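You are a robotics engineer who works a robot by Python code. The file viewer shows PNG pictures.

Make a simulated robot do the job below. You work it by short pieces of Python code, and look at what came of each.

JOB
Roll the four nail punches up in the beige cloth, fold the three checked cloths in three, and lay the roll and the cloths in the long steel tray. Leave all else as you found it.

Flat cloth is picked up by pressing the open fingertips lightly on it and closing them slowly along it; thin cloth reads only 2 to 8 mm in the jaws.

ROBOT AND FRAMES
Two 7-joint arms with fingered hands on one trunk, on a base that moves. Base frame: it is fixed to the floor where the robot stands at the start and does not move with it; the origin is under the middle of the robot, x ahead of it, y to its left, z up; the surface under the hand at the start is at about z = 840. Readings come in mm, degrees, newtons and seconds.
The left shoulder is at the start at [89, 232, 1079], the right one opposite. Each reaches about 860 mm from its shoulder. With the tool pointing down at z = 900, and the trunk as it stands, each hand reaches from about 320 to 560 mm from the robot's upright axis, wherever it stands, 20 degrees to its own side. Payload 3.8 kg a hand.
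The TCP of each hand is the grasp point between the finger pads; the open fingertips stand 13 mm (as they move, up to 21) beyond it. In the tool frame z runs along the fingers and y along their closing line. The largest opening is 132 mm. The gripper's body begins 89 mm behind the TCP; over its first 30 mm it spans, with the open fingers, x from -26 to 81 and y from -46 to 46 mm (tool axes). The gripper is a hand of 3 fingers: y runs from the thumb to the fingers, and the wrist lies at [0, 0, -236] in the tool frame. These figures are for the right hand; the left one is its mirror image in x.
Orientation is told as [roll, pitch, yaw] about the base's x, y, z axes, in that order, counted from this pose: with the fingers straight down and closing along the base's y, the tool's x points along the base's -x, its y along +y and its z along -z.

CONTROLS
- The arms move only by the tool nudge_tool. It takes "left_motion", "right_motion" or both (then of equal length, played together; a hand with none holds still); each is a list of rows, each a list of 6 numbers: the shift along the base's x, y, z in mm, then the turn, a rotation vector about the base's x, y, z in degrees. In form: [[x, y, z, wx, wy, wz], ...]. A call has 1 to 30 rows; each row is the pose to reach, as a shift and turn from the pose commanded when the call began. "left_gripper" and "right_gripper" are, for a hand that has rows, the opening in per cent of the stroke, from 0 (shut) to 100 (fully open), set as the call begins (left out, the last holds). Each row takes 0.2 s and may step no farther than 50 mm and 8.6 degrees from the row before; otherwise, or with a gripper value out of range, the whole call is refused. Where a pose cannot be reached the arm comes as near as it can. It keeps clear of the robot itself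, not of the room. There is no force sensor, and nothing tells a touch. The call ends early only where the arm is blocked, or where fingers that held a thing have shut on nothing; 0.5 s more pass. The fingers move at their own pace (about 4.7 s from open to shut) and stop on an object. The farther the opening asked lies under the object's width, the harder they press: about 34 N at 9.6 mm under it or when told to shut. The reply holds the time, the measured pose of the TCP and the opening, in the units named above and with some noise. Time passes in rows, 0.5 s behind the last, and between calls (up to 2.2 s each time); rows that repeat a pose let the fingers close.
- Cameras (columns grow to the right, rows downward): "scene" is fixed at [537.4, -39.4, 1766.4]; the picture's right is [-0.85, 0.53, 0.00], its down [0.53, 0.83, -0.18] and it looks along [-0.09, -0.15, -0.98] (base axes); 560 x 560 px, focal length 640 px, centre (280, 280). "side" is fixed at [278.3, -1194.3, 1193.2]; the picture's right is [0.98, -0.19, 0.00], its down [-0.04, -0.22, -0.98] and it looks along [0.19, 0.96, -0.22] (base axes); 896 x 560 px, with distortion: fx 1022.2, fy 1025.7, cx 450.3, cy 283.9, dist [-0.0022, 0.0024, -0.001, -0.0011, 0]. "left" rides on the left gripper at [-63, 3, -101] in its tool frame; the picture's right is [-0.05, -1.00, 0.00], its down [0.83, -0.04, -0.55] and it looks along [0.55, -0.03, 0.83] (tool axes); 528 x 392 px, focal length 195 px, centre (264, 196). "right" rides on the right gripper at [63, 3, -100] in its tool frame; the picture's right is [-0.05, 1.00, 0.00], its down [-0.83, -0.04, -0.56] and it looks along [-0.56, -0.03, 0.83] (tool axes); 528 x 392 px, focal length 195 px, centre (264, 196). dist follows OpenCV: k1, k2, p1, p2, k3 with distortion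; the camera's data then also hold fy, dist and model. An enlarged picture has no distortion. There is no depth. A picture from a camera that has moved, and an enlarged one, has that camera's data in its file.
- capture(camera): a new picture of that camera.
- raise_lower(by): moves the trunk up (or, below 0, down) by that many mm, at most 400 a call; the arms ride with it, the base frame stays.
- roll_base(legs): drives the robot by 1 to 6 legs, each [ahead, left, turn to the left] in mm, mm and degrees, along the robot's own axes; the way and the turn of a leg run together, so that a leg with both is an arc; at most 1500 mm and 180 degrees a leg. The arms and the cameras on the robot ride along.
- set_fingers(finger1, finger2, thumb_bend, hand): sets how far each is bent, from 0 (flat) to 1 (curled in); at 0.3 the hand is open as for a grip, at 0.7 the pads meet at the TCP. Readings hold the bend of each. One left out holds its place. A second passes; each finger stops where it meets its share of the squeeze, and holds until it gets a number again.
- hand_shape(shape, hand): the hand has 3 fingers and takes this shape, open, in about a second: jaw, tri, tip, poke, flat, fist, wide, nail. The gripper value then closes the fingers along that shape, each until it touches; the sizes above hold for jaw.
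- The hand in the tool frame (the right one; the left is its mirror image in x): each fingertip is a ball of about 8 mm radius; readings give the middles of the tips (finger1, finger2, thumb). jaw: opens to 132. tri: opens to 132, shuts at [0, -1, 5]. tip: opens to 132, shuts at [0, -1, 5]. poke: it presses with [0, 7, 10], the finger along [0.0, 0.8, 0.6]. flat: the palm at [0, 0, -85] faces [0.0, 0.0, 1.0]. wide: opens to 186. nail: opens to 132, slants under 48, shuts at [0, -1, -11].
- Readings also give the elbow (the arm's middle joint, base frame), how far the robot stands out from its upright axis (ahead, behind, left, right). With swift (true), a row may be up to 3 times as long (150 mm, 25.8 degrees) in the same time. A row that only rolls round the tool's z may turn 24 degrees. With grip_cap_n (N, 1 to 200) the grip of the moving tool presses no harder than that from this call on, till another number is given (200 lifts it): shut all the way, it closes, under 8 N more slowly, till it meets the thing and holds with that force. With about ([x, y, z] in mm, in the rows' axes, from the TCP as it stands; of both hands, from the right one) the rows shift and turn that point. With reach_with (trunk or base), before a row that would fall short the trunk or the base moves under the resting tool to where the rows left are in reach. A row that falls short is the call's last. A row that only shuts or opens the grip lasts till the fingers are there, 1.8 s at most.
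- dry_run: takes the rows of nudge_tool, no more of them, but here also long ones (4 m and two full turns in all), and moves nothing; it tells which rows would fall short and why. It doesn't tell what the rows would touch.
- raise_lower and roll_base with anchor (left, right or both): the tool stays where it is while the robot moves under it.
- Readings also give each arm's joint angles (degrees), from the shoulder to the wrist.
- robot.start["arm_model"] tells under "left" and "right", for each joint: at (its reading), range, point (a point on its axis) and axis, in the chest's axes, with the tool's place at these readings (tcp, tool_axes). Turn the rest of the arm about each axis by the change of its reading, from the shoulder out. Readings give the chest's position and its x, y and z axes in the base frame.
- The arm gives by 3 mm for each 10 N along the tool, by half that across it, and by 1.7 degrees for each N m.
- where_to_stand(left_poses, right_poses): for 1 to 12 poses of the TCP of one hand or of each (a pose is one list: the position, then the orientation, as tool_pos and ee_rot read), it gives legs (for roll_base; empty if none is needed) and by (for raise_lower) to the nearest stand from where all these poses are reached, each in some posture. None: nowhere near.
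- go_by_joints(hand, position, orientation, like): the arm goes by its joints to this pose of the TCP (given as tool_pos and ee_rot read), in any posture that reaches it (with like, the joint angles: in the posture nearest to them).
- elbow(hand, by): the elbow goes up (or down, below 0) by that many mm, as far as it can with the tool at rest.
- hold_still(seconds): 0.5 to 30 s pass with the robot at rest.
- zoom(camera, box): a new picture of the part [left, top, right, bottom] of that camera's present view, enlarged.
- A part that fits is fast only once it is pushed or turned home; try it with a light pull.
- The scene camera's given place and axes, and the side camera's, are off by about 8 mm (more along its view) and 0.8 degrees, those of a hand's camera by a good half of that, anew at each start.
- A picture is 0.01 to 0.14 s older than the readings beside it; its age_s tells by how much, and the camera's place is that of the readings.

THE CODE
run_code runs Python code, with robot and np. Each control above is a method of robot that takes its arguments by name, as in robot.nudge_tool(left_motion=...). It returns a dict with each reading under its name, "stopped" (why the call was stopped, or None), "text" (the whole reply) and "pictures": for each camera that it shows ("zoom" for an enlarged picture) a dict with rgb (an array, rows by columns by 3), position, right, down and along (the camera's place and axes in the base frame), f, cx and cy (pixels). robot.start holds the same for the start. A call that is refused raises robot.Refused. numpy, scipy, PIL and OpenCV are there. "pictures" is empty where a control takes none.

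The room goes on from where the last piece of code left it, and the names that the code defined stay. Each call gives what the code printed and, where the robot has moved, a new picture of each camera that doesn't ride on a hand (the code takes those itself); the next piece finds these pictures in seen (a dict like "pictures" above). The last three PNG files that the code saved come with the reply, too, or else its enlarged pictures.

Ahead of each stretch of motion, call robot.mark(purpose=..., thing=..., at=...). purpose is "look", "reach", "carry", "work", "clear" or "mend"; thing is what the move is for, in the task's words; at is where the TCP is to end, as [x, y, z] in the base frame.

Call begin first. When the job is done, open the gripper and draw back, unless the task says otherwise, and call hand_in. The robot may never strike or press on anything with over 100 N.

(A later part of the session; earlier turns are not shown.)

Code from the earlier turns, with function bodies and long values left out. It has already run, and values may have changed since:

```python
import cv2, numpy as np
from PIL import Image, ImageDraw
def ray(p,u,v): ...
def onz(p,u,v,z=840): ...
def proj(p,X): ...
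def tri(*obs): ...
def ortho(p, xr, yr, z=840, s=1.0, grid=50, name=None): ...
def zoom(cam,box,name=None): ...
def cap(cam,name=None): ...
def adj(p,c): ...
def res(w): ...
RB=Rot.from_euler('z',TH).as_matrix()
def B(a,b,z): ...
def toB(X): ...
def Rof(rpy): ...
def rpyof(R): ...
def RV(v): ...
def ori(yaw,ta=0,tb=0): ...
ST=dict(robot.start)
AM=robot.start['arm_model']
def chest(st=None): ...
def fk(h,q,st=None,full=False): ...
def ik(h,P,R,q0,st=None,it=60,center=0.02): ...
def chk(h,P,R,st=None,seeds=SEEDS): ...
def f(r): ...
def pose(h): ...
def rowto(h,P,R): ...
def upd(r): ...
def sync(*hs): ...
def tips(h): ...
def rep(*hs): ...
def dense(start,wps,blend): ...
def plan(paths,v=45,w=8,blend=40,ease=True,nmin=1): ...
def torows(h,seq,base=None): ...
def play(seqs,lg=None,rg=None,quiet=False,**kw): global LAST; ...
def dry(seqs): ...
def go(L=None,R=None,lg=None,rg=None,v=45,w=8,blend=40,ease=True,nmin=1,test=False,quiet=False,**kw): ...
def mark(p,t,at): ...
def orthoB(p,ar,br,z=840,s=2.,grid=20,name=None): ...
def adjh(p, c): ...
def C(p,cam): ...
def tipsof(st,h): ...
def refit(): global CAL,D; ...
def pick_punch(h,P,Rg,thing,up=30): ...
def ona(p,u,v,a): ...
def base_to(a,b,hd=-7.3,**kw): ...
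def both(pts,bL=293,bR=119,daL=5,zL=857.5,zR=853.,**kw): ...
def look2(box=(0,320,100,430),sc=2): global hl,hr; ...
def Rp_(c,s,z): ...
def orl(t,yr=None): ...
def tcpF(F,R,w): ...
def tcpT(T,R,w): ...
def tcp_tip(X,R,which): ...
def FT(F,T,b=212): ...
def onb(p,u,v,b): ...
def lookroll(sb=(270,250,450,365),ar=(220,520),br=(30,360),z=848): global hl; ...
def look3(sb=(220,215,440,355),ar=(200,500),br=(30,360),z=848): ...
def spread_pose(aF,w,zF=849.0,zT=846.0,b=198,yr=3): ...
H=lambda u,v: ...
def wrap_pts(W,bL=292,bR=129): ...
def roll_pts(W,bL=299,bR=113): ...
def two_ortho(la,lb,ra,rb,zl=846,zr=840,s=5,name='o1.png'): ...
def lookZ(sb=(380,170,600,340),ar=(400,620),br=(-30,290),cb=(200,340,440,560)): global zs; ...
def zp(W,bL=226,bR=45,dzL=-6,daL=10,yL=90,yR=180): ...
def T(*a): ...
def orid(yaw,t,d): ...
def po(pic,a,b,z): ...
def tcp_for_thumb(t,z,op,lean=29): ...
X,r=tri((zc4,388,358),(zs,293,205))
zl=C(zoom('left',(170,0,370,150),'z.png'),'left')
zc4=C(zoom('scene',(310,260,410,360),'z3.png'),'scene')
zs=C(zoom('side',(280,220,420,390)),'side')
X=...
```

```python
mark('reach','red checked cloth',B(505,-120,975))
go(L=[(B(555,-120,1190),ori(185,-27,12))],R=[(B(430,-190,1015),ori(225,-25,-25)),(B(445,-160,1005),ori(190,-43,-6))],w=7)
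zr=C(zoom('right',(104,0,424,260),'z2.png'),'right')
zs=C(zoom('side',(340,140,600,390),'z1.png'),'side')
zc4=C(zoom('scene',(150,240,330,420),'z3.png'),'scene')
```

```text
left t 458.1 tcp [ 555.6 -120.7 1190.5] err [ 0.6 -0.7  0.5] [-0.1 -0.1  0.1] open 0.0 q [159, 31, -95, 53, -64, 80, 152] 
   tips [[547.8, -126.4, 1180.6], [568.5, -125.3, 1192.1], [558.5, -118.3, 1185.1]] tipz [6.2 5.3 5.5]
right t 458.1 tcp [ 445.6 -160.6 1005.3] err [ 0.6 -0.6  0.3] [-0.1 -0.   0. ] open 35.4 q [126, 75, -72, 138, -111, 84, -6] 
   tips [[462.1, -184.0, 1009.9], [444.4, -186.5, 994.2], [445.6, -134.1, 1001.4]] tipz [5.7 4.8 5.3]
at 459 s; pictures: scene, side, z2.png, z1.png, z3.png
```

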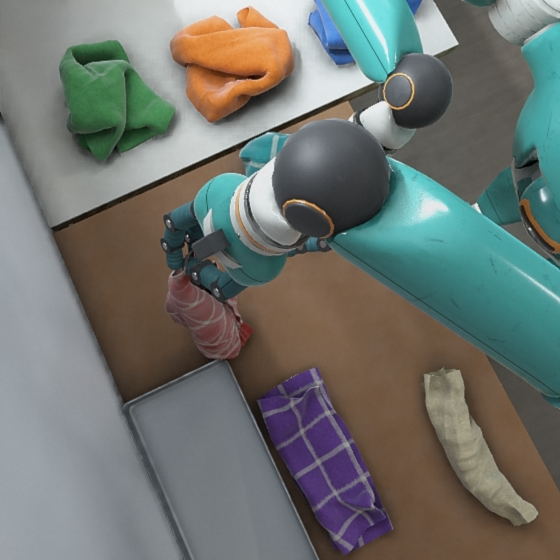

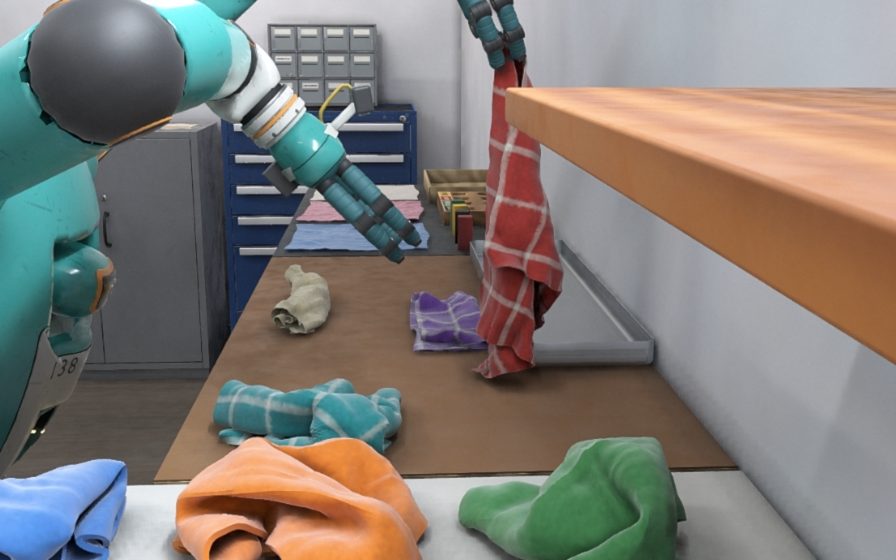

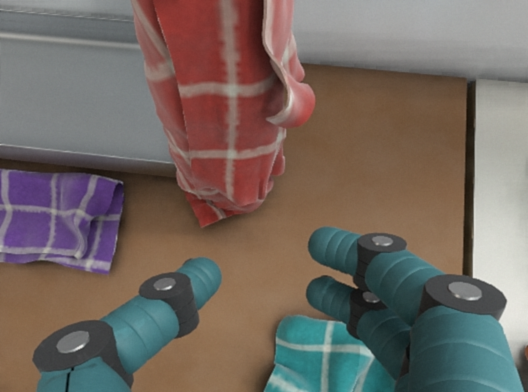

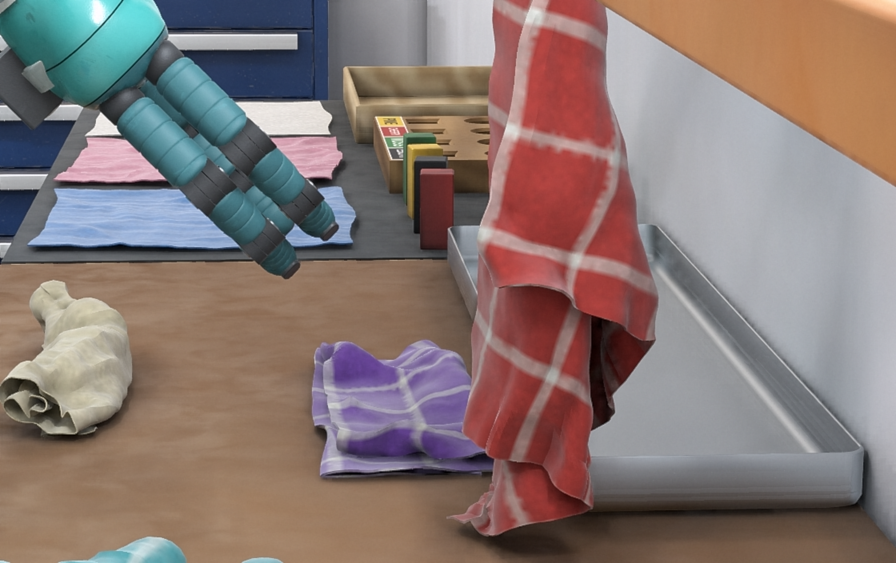

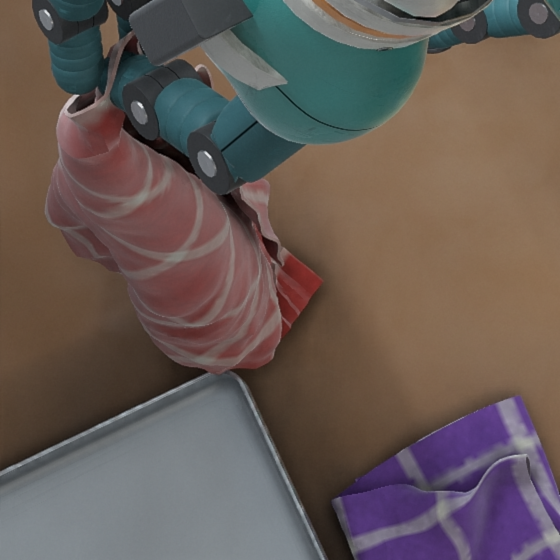

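```python
zr=C(zoom('right',(214,20,334,120),'z2.png'),'right')
zs=C(zoom('side',(455,200,575,320),'z1.png'),'side')
zl=C(zoom('left',(164,0,364,160),'z.png'),'left')
```

```text
at 459 s; pictures: z2.png, z1.png, z.png
```

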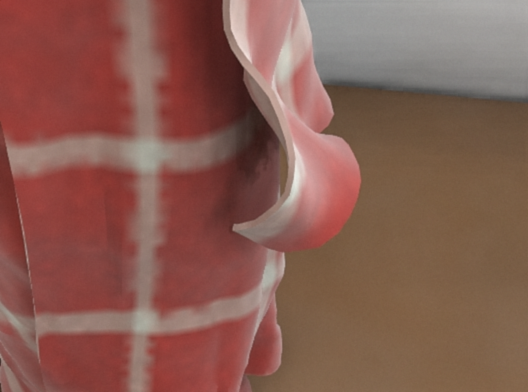

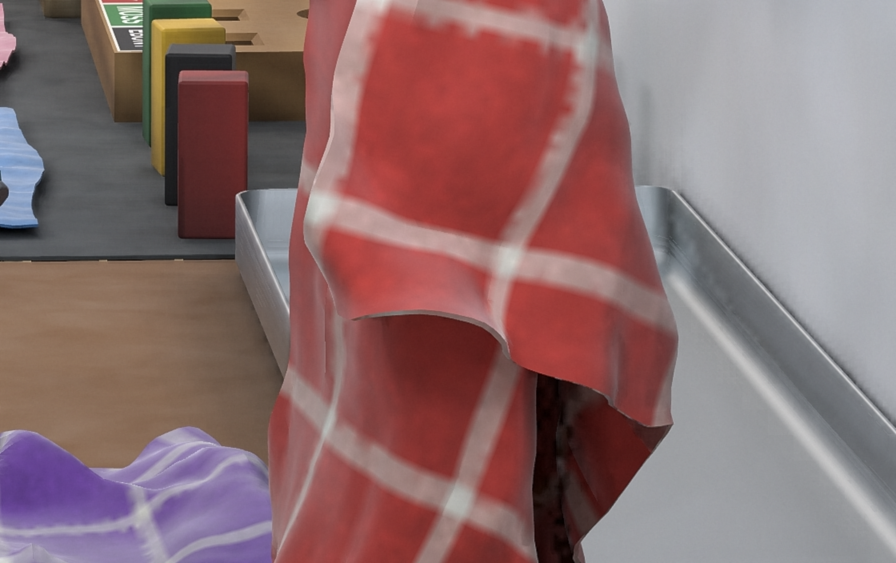

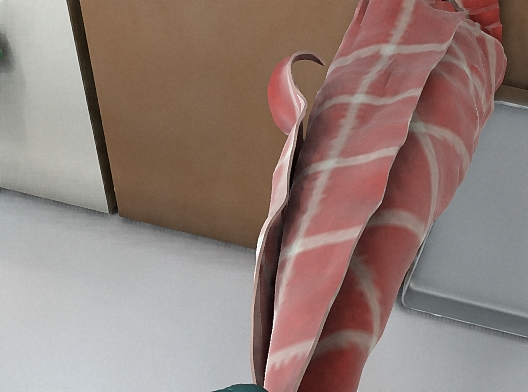

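```python
X,r=tri((zr,234,228),(zl,324,64));print('tip',toB(X),r,proj(zs,X))
X,r=tri((zr,234,228),(zs,345,318));print('tip2',toB(X),r,proj(zl,X))
X,r=tri((zr,292,195),(zs,320,210));print('cross',toB(X),r,proj(zl,X))
X,r=tri((zr,285,70),(zs,508,260));print('cross2',toB(X),r,proj(zl,X))
X,r=tri((zr,358,180),(zs,420,312));print('bulge',toB(X),r,proj(zl,X))
X,r=tri((zr,146,155),(zs,308,178));print('innerA',toB(X),r,proj(zl,X))
X,r=tri((zr,143,325),(zs,287,385));print('innerB',toB(X),r,proj(zl,X))
X,r=tri((zr,268,285),(zs,330,425));print('innerC',toB(X),r,proj(zl,X))
X,r=tri((zr,232,25),(zs,345,90));print('edge up',toB(X),r,proj(zl,X))
```

```text
tip [ 551.9 -149.2  968.2] [0.6, 0.6] [378.6 358.2]
tip2 [ 544.5 -149.5  977. ] [0.1, 0.1] [323.9  50.6]
cross [ 535.7 -161.4 1001.1] [2.5, 2.5] [288.4  40.3]
cross2 [ 576.3 -156.6  988.6] [3.0, 3.0] [293.6 137.7]
bulge [ 556.2 -174.6  982.5] [1.7, 1.7] [265.1  75.5]
innerA [ 536.9 -134.2 1003.7] [1.3, 1.3] [350.7  60.1]
innerB [ 533.6 -128.7  957.2] [1.0, 1.0] [381.8  12.3]
innerC [ 542.9 -157.8  957.2] [2.7, 2.7] [315.6  26.4]
edge up [ 542.6 -149.3 1024.7] [2.0, 2.0] [301.6  91. ]
at 459 s; pictures: none, as the robot has not moved
```

```python
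Rg=ori(176,-57,4);PR=B(553,-167,998)
mark('reach','red checked cloth',PR)
go(R=[(B(505,-163,1010),Rg),(PR,Rg)],rg=24,v=25)
zr=C(zoom('right',(184,110,344,240),'z2.png'),'right')
zs=C(zoom('side',(435,190,575,320),'z1.png'),'side')
zl=C(zoom('left',(184,0,384,160),'z.png'),'left')
```

```text
right t 460.8 tcp [ 553.4 -167.8  997.7] err [ 0.4 -0.8 -0.3] [0.1 0.  0.1] open 23.4 q [122, 66, -80, 125, -135, 86, 4] 
   tips [[562.4, -188.2, 1004.9], [551.1, -187.9, 984.7], [558.2, -146.7, 994.9]] tipz [4.8 6.3 4.3]
at 461 s; pictures: scene, side, z2.png, z1.png, z.png
```

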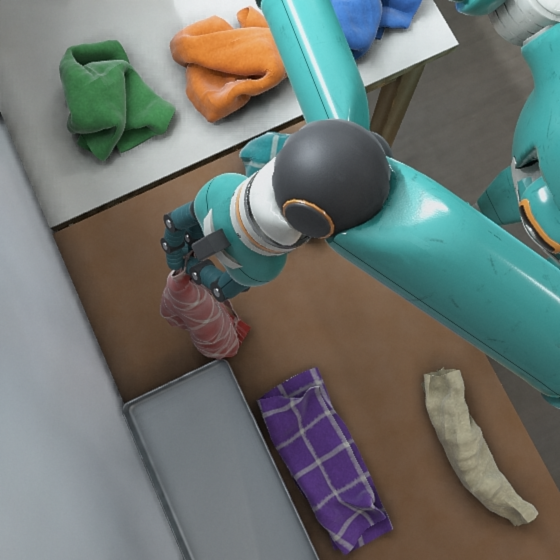

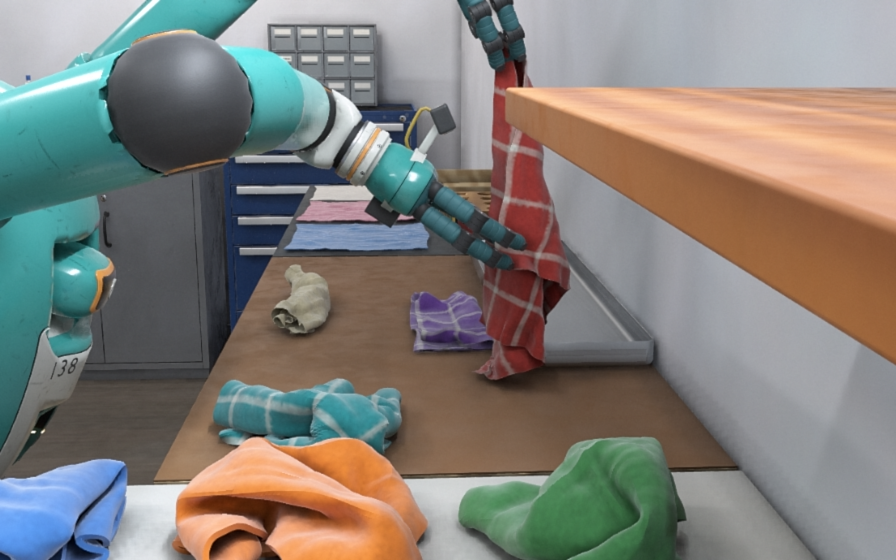

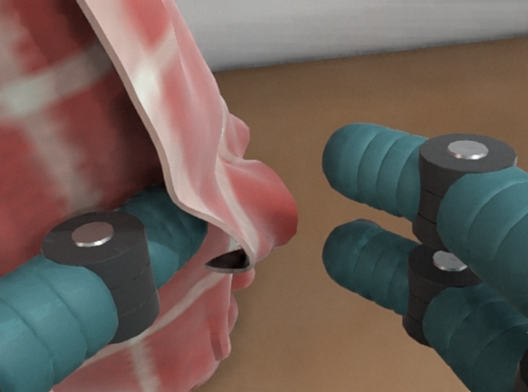

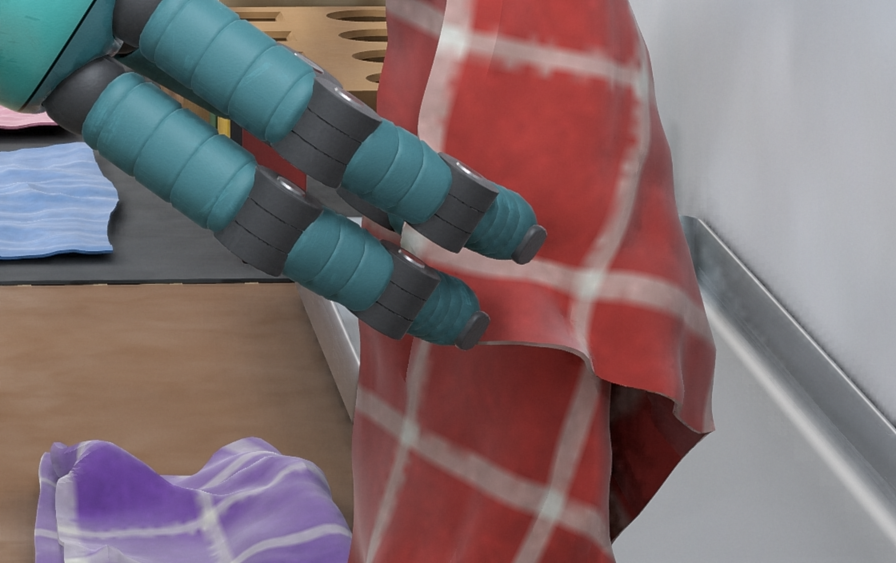

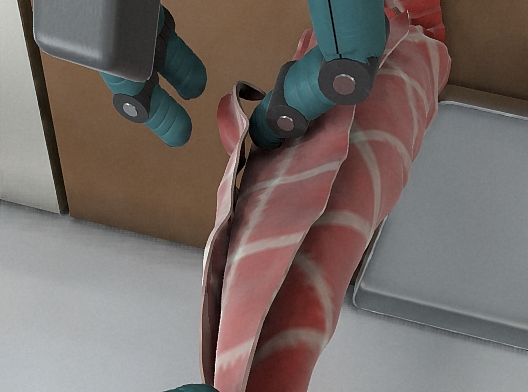

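```python
P2=B(557,-160,998)
play({'right':[(PR+(P2-PR)*k,Rg) for k in(.4,.7,1,1)]},rg=0,grip_cap_n=22)
zr=C(zoom('right',(184,110,344,240),'z2.png'),'right')
zs=C(zoom('side',(435,190,575,320),'z1.png'),'side')
```

```text
right t 462.7 tcp [ 557.5 -160.9  997.8] err [ 0.5 -0.9 -0.2] [0.2 0.  0.1] open 0.0 q [122, 65, -80, 124, -135, 86, 4] 
   tips [[568.0, -167.0, 1004.6], [555.6, -165.3, 984.2], [561.5, -153.7, 994.8]] tipz [5.5 6.1 4.6]
at 463 s; pictures: scene, side, z2.png, z1.png
```

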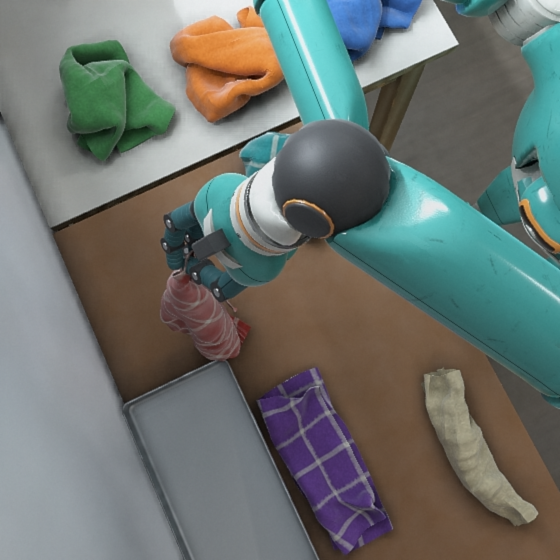

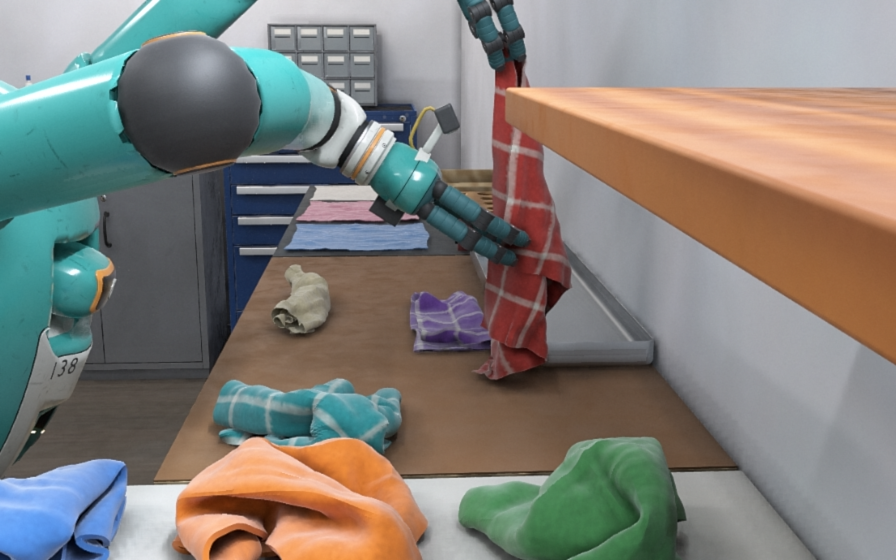

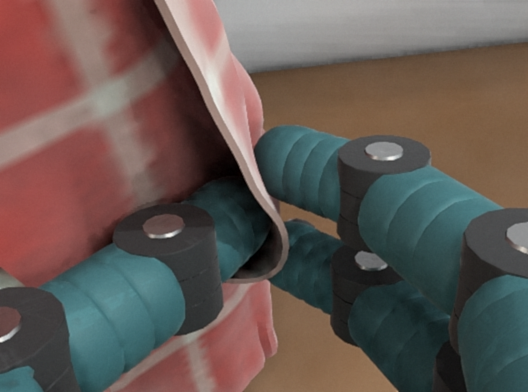

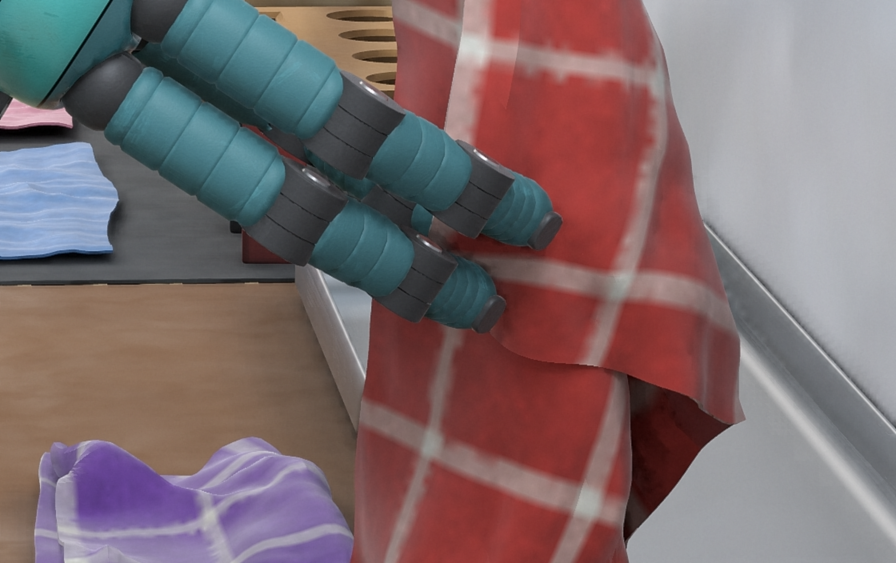

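```python
mark('work','red checked cloth',B(600,-298,1135))
s=go(L=[(B(604,-102,1140),ori(90,-28,15))],R=[(B(565,-250,1050),ori(220,-42,0)),(B(600,-298,1135),ori(265,-28,5))],w=7,test=True)
```

```text
16 rows every row is in reach
at 463 s; pictures: scene, side
```

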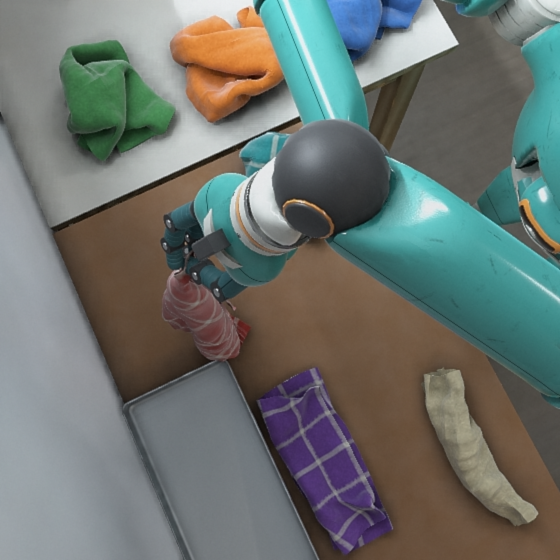

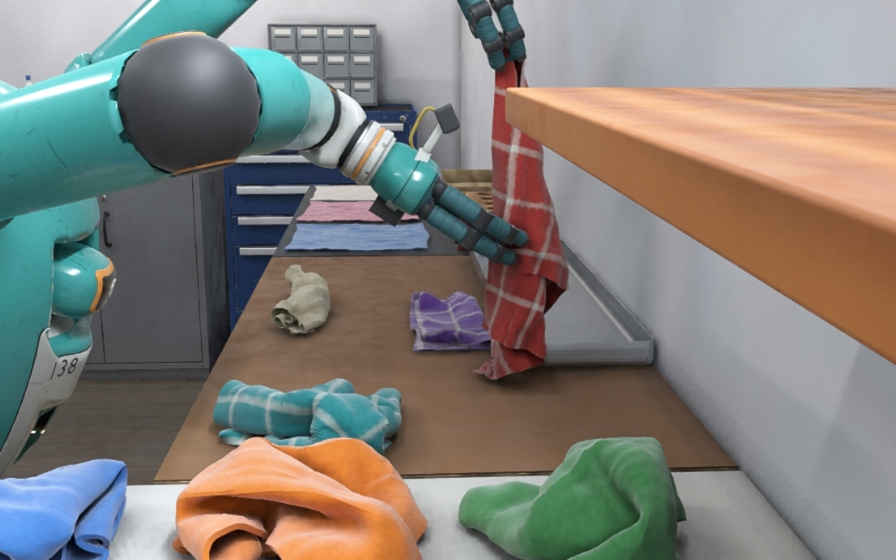

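```python
s=go(L=[(B(644,-104,1140),ori(90,-33,15))],R=[(B(580,-250,1050),ori(220,-44,0)),(B(640,-300,1135),ori(265,-33,5))],w=7,test=True)
d=[np.linalg.norm(a[0]-b[0]) for a,b in zip(s['left'],s['right'])];print(np.round(d))
if 'short' not in dry(s) and max(d)<202:
    play(s)
    look2((0,392,0,528),1.5)
    zs=C(zoom('side',(440,60,760,420),'z1.png'),'side')
    print(toB(ST['right_elbow']))
```

```text
16 rows every row is in reach
[193. 187. 181. 178. 177. 176. 176. 176. 176. 176. 177. 180. 184. 190. 194. 196.]
left t 467.2 tcp [ 644.9 -104.9 1139.4] err [ 0.9 -0.9 -0.6] [ 0.3 -0.1 -0.1] open 0.0 q [148, 30, -90, 48, -77, 71, 51] 
   tips [[647.0, -95.1, 1131.1], [643.4, -118.3, 1134.0], [650.7, -106.6, 1137.0]] tipz [5.5 6.8 5.5]
right t 467.2 tcp [ 640.2 -300.7 1134.3] err [ 0.2 -0.7 -0.7] [-0.  -0.2  0.1] open 0.0 q [139, 67, -82, 73, -94, 86, -139] 
   tips [[645.4, -289.1, 1130.0], [644.7, -313.5, 1131.4], [639.4, -300.5, 1130.9]] tipz [5.5 5.9 2.4]
[ 278.3 -434.  1222. ]
at 468 s; pictures: scene, side, h.png, z1.png
```

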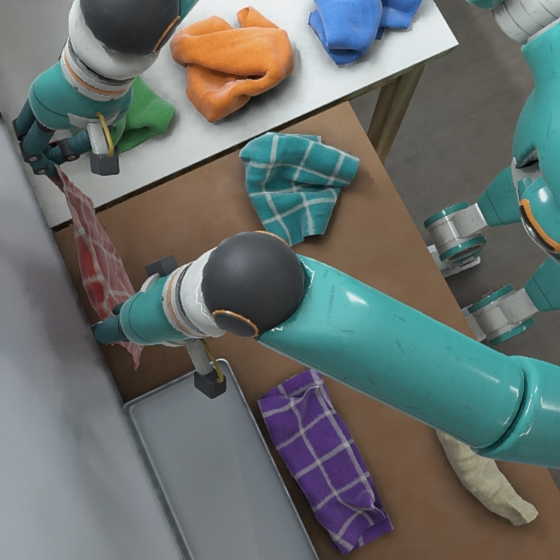

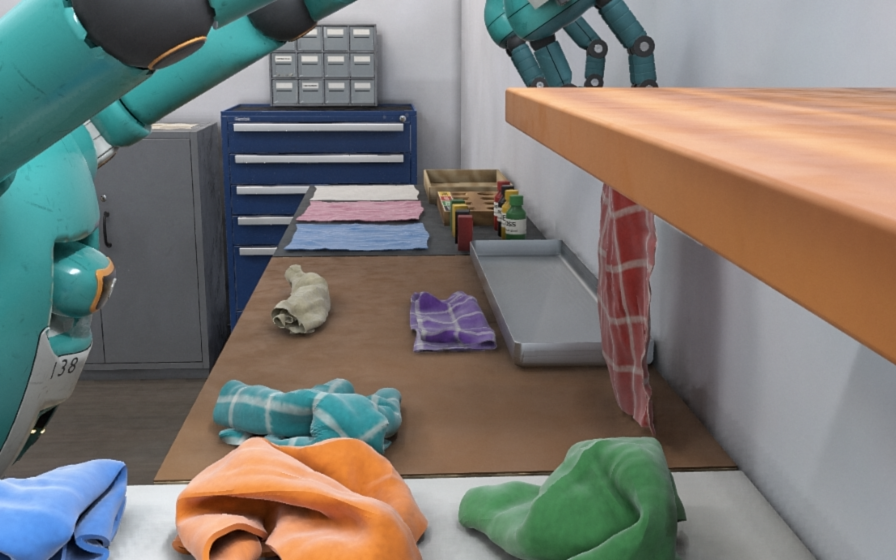

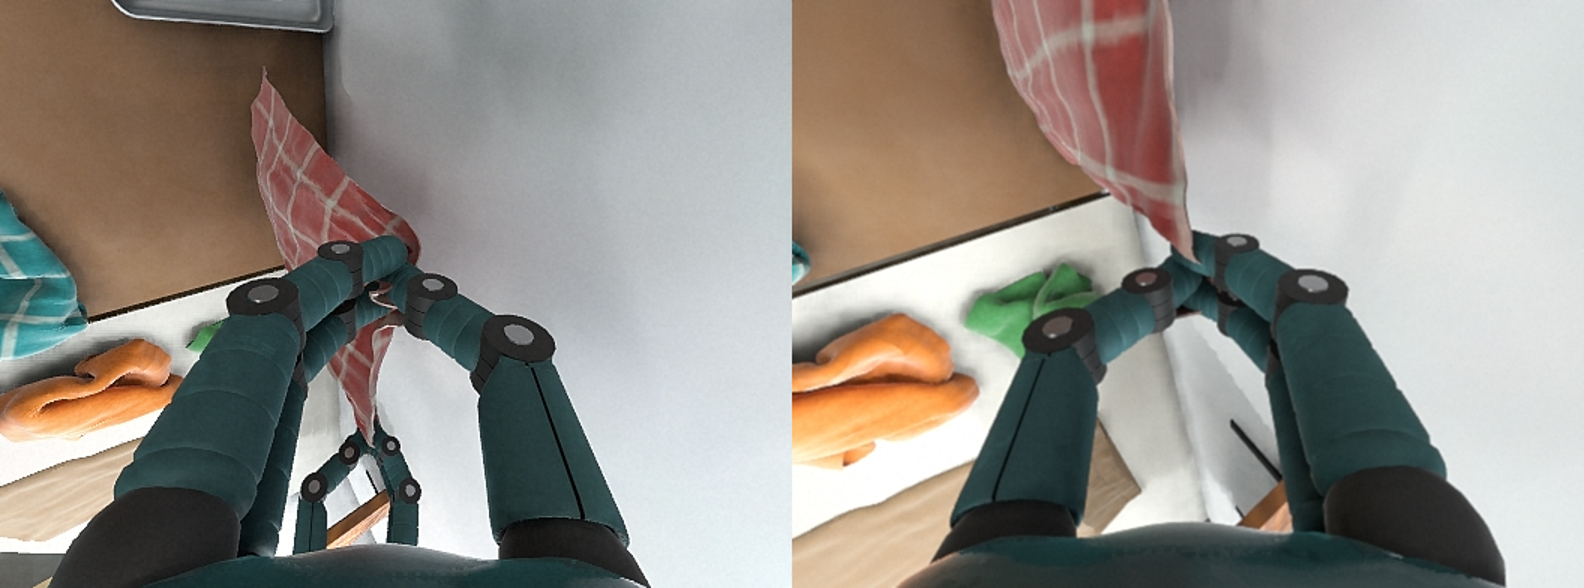

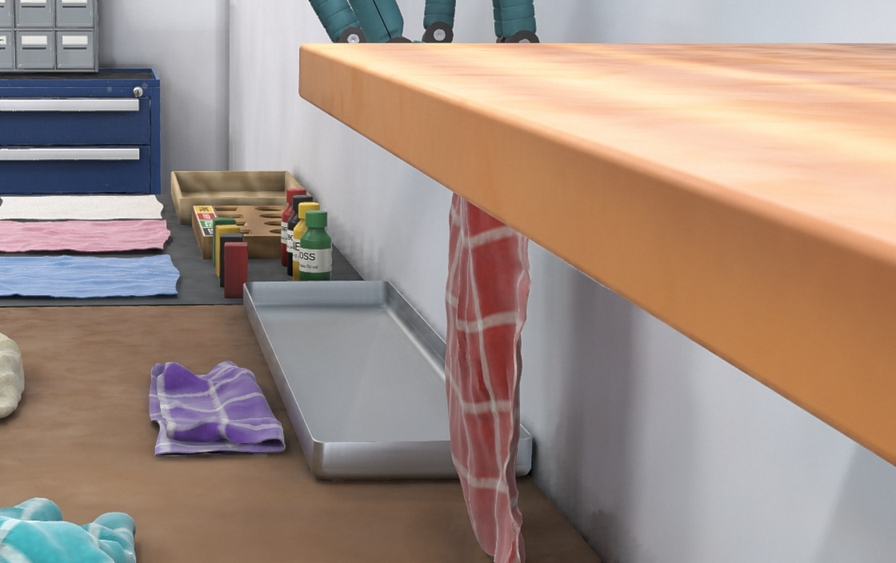

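```python
zs=C(zoom('side',(560,320,720,450),'z1.png'),'side')
zc4=C(zoom('scene',(20,150,240,390),'z3.png'),'scene')
zl=C(zoom('left',(140,20,300,200),'z.png'),'left')
```

```text
at 471 s; pictures: z1.png, z3.png, z.png
```

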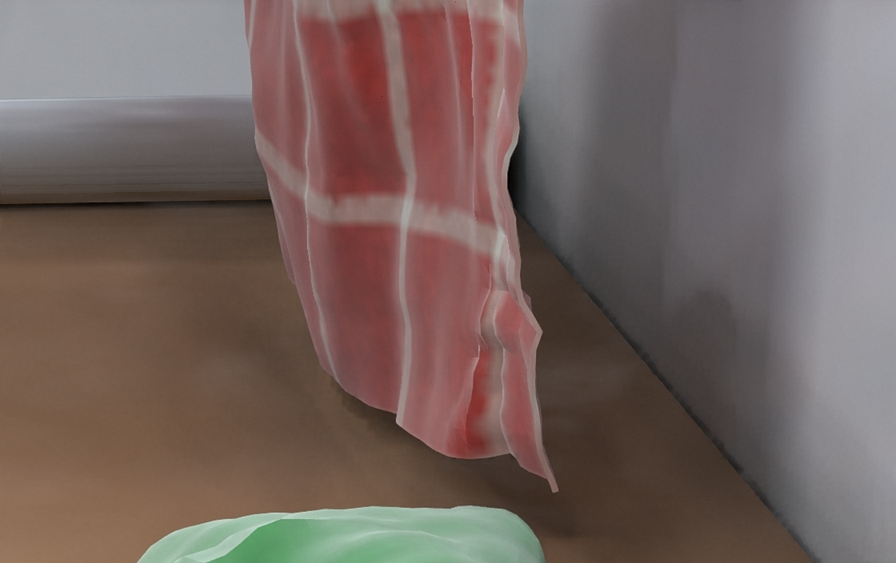

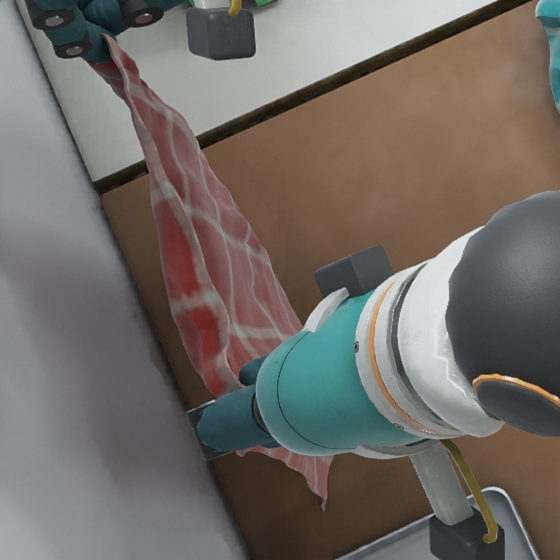

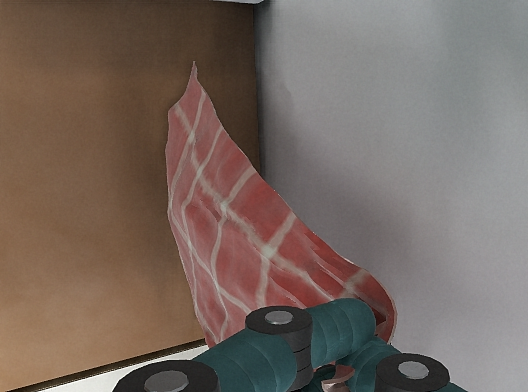

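```python
X,r=tri((zc4,324,512),(zl,194,61));print('BL',toB(X),r,proj(zs,X))
for b in(-290,-310,-325):print(b,toB(onb(zs,556,491,b)))
for b in(-180,-200,-220):print(b,toB(onb(zs,398,420,b)),toB(onb(zs,345,392,b+40)))
```

```text
BL [677.5 -86.5 909.8] [0.5, 0.5] [305.6 -21. ]
-290 [ 719.4 -200.2  852.5]
-310 [ 716.  -220.8  860.5]
-325 [ 713.5 -236.3  866.4]
-180 [699.6 -91.9 827.4] [691.4 -52.6 819.8]
-200 [ 697.  -112.3  835. ] [689.1 -73.  827.2]
-220 [ 694.4 -132.8  842.5] [686.8 -93.5 834.6]
at 471 s; pictures: none, as the robot has not moved
```

```python
def onB(p,u,v,b):
    o,d=ray(p,u,v);o=toB(o);d=RB.T@d;return (o+d*(b-o[1])/d[1]).round(1)
for b in(-290,-310,-325):print(b,onB(zs,556,491,b))
for uv,b in(((398,420),-220),((345,392),-170),((292,280),-100),((407,208),-220),((390,5),-220),((500,238),-290)):print(uv,onB(zs,*uv,b))
for z in(850,870,890):
    X=onz(zl,194,61,z);print(toB(X),proj(zs,X),proj(zc4,X))
```

```text
-290 [ 688.1 -290.   852.5]
-310 [ 682.1 -310.   860.5]
-325 [ 677.7 -325.   866.4]
(398, 420) [ 671.9 -220.   842.5]
(345, 392) [ 671.8 -170.   830.9]
(292, 280) [ 674.1 -100.   835.1]
(407, 208) [ 671.6 -220.   892.4]
(390, 5) [ 665.7 -220.   939.2]
(500, 238) [ 673.3 -290.   908.3]
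[694.9 -99.3 850. ] [375.6 221.5] [309.4 511.3]
[689.2 -94.9 870. ] [352.5 140.4] [313.9 512.1]
[683.5 -90.5 890. ] [329.4  59.2] [318.7 513. ]
at 471 s; pictures: none, as the robot has not moved
```

```python
def zq2(W,bL=-104,bR=-302,daL=4,dzL=5):
    return [(B(a+daL,bL,z+dzL),ori(90,t,15)) for a,z,t in W],[(B(a,bR,z),ori(265,t,5)) for a,z,t in W]
mark('work','red checked cloth',B(490,-302,1025))
L_,R_=zq2([(618,1112,-32),(555,1058,-28),(490,1025,-25)])
go(L=L_,R=R_,v=18)
look2((0,392,0,528),1.5)
zs=C(zoom('side',(440,190,700,450),'z1.png'),'side')
zc4=C(zoom('scene',(60,150,300,390),'z3.png'),'scene')
```

```text
left t 474.0 tcp [ 493.8 -104.7 1030.3] err [-0.2 -0.7  0.3] [ 0.1  0.1 -0.1] open 0.0 q [149, 45, -94, 96, -80, 64, 84] 
   tips [[495.0, -94.9, 1021.7], [491.3, -118.1, 1025.2], [499.2, -106.5, 1027.1]] tipz [5.5 6.8 5.5]
right t 474.0 tcp [ 490.3 -302.3 1025. ] err [ 0.3 -0.3  0. ] [ 0. -0.  0.] open 0.0 q [136, 87, -84, 114, -89, 86, -118] 
   tips [[494.9, -290.7, 1020.0], [494.2, -315.1, 1021.5], [489.1, -302.1, 1021.8]] tipz [5.5 5.9 2.4]
at 474 s; pictures: scene, side, h.png, z1.png, z3.png
```

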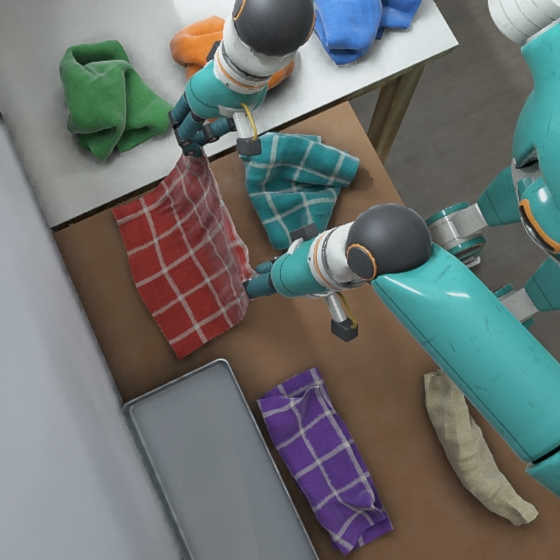

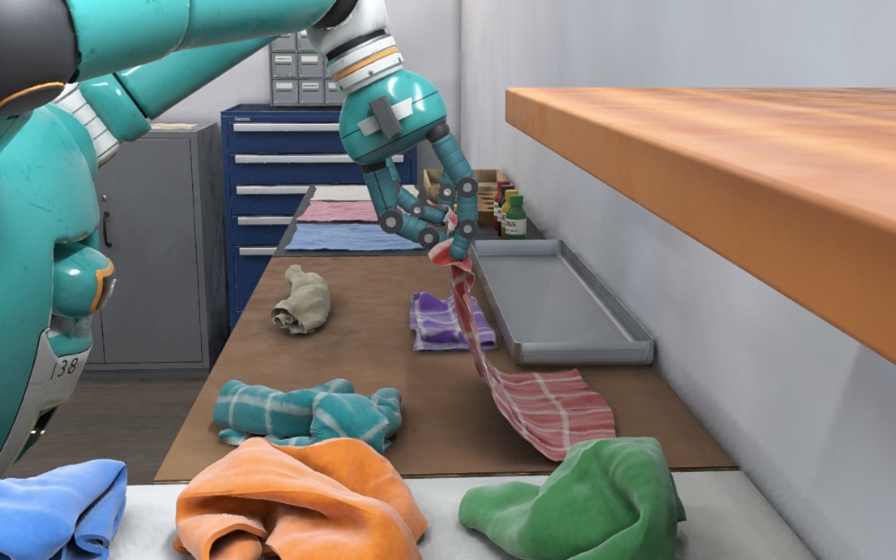

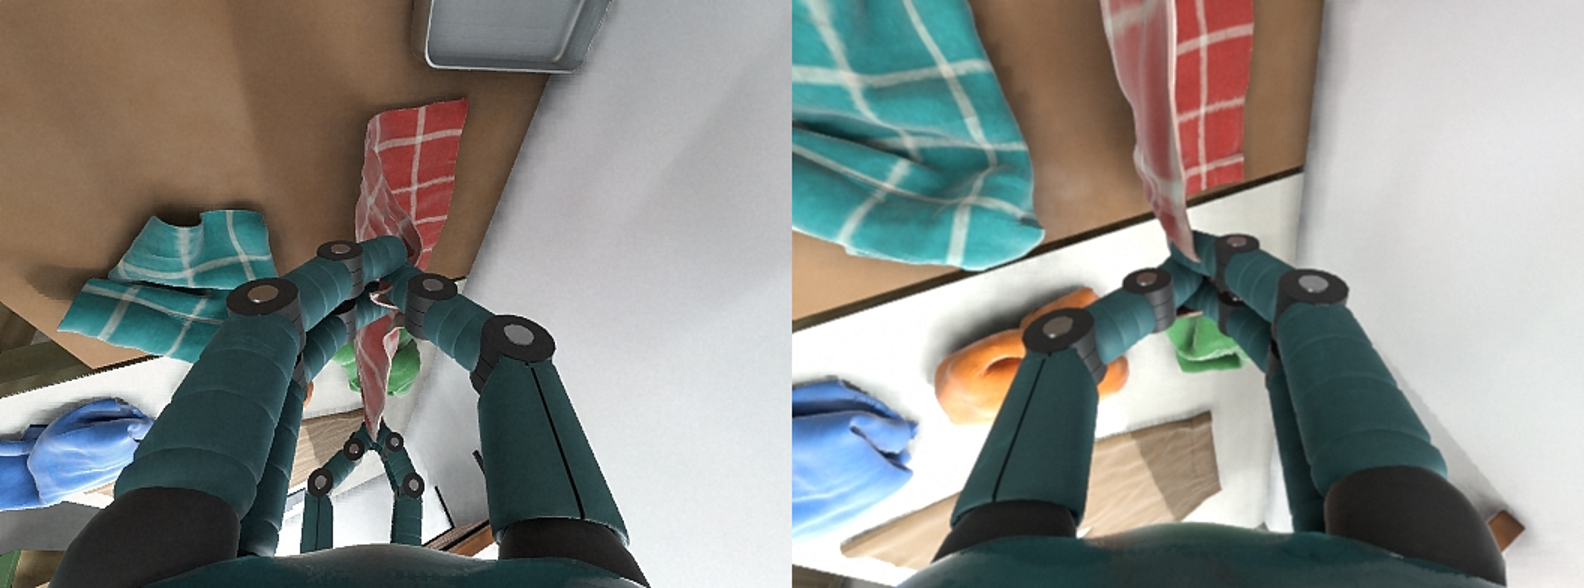

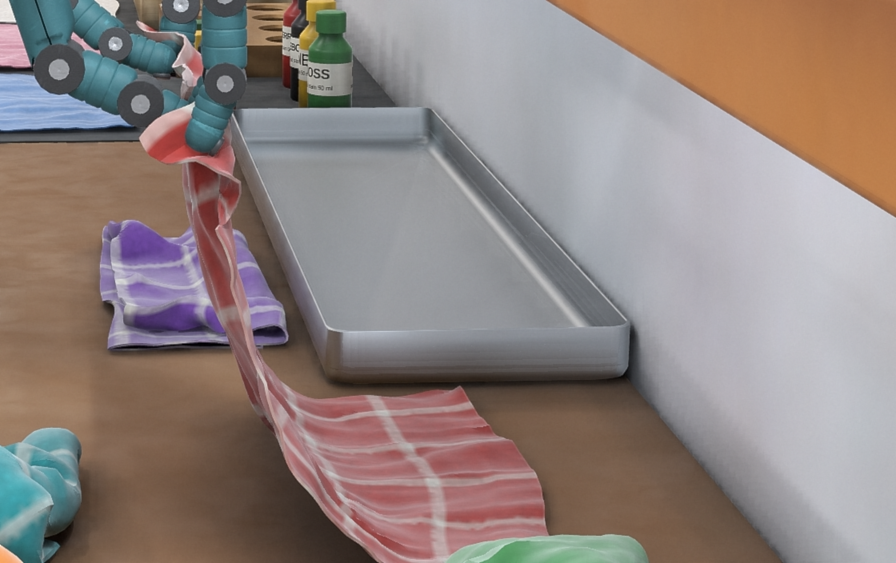

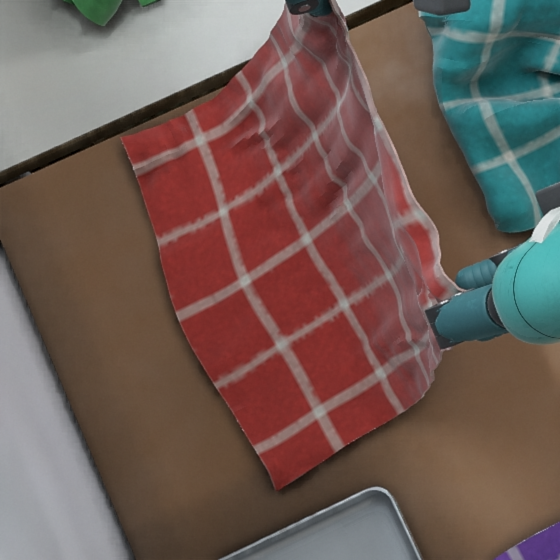

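```python
orthoB(zc4,(470,700),(-360,-50),z=843,s=3,grid=20,name='o.png')
for uv in((121,137),(161,245),(177,317),(218,386),(278,488),(245,282),(305,240),(343,448),(402,412),(190,113),(238,75)):print(uv,toB(onz(zc4,*uv,843)))
```

```text
(121, 137) [ 641.7 -340.2  843. ]
(161, 245) [ 646.9 -263.2  843. ]
(177, 317) [ 656.3 -216.   843. ]
(218, 386) [ 650.7 -164.6  843. ]
(278, 488) [643.  -90.3 843. ]
(245, 282) [ 608.5 -217.8  843. ]
(305, 240) [ 563.1 -226.   843. ]
(343, 448) [596.6 -95.2 843. ]
(402, 412) [554.2 -99.5 843. ]
(190, 113) [ 595.1 -335.5  843. ]
(238, 75) [ 556.7 -345.5  843. ]
at 474 s; pictures: o.png
```

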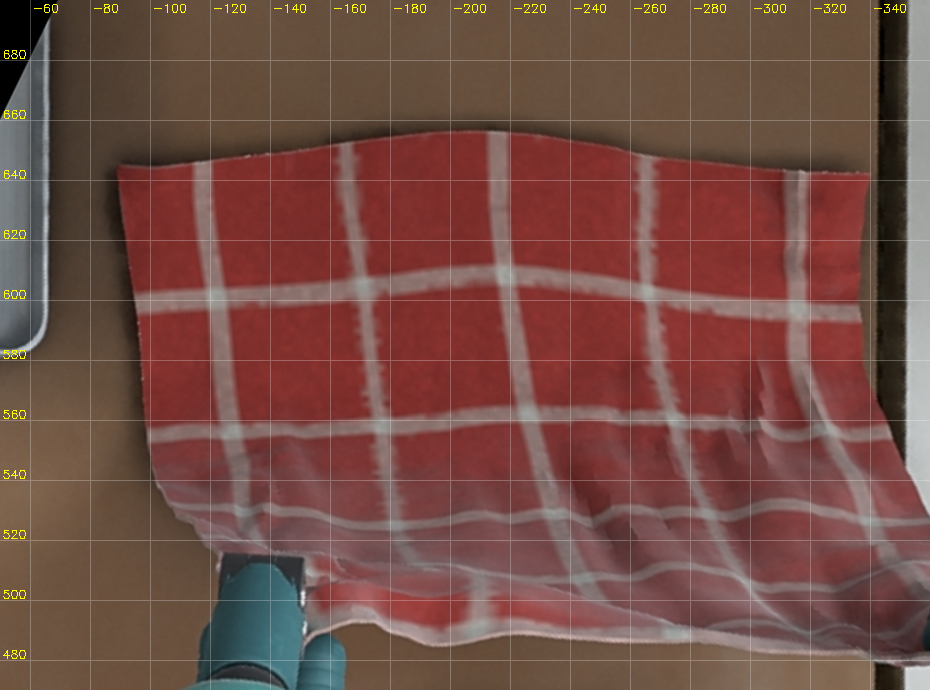

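```python
mark('work','red checked cloth',B(636,-305,934))
L_,R_=zq2([(552,1026,-22),(600,990,-22),(630,953,-22),(636,934,-22)],bL=-105,bR=-305)
go(L=L_,R=R_,v=18,blend=25)
look2((0,392,0,528),1.5)
zs=C(zoom('side',(480,240,700,450),'z1.png'),'side')
zc4=C(zoom('scene',(60,150,300,390)),'scene')
orthoB(zc4,(500,700),(-360,-50),z=845,s=3,grid=20,name='o.png')
```

```text
left t 477.5 tcp [ 640.9 -105.4  939. ] err [ 0.9 -0.4  0. ] [ 0.  -0.1 -0.2] open 0.0 q [133, 30, -94, 58, -77, 60, 56] 
   tips [[641.7, -95.6, 930.4], [638.1, -118.8, 934.0], [646.1, -107.2, 935.5]] tipz [5.5 6.8 5.5]
right t 477.5 tcp [ 636.5 -305.7  934.1] err [ 0.5 -0.7  0.1] [-0.3 -0.1 -0. ] open 0.0 q [124, 67, -89, 80, -93, 74, -133] 
   tips [[640.9, -294.2, 928.8], [640.2, -318.6, 930.5], [635.1, -305.5, 930.9]] tipz [5.5 5.9 2.4]
at 478 s; pictures: scene, side, h.png, z1.png, o.png
```

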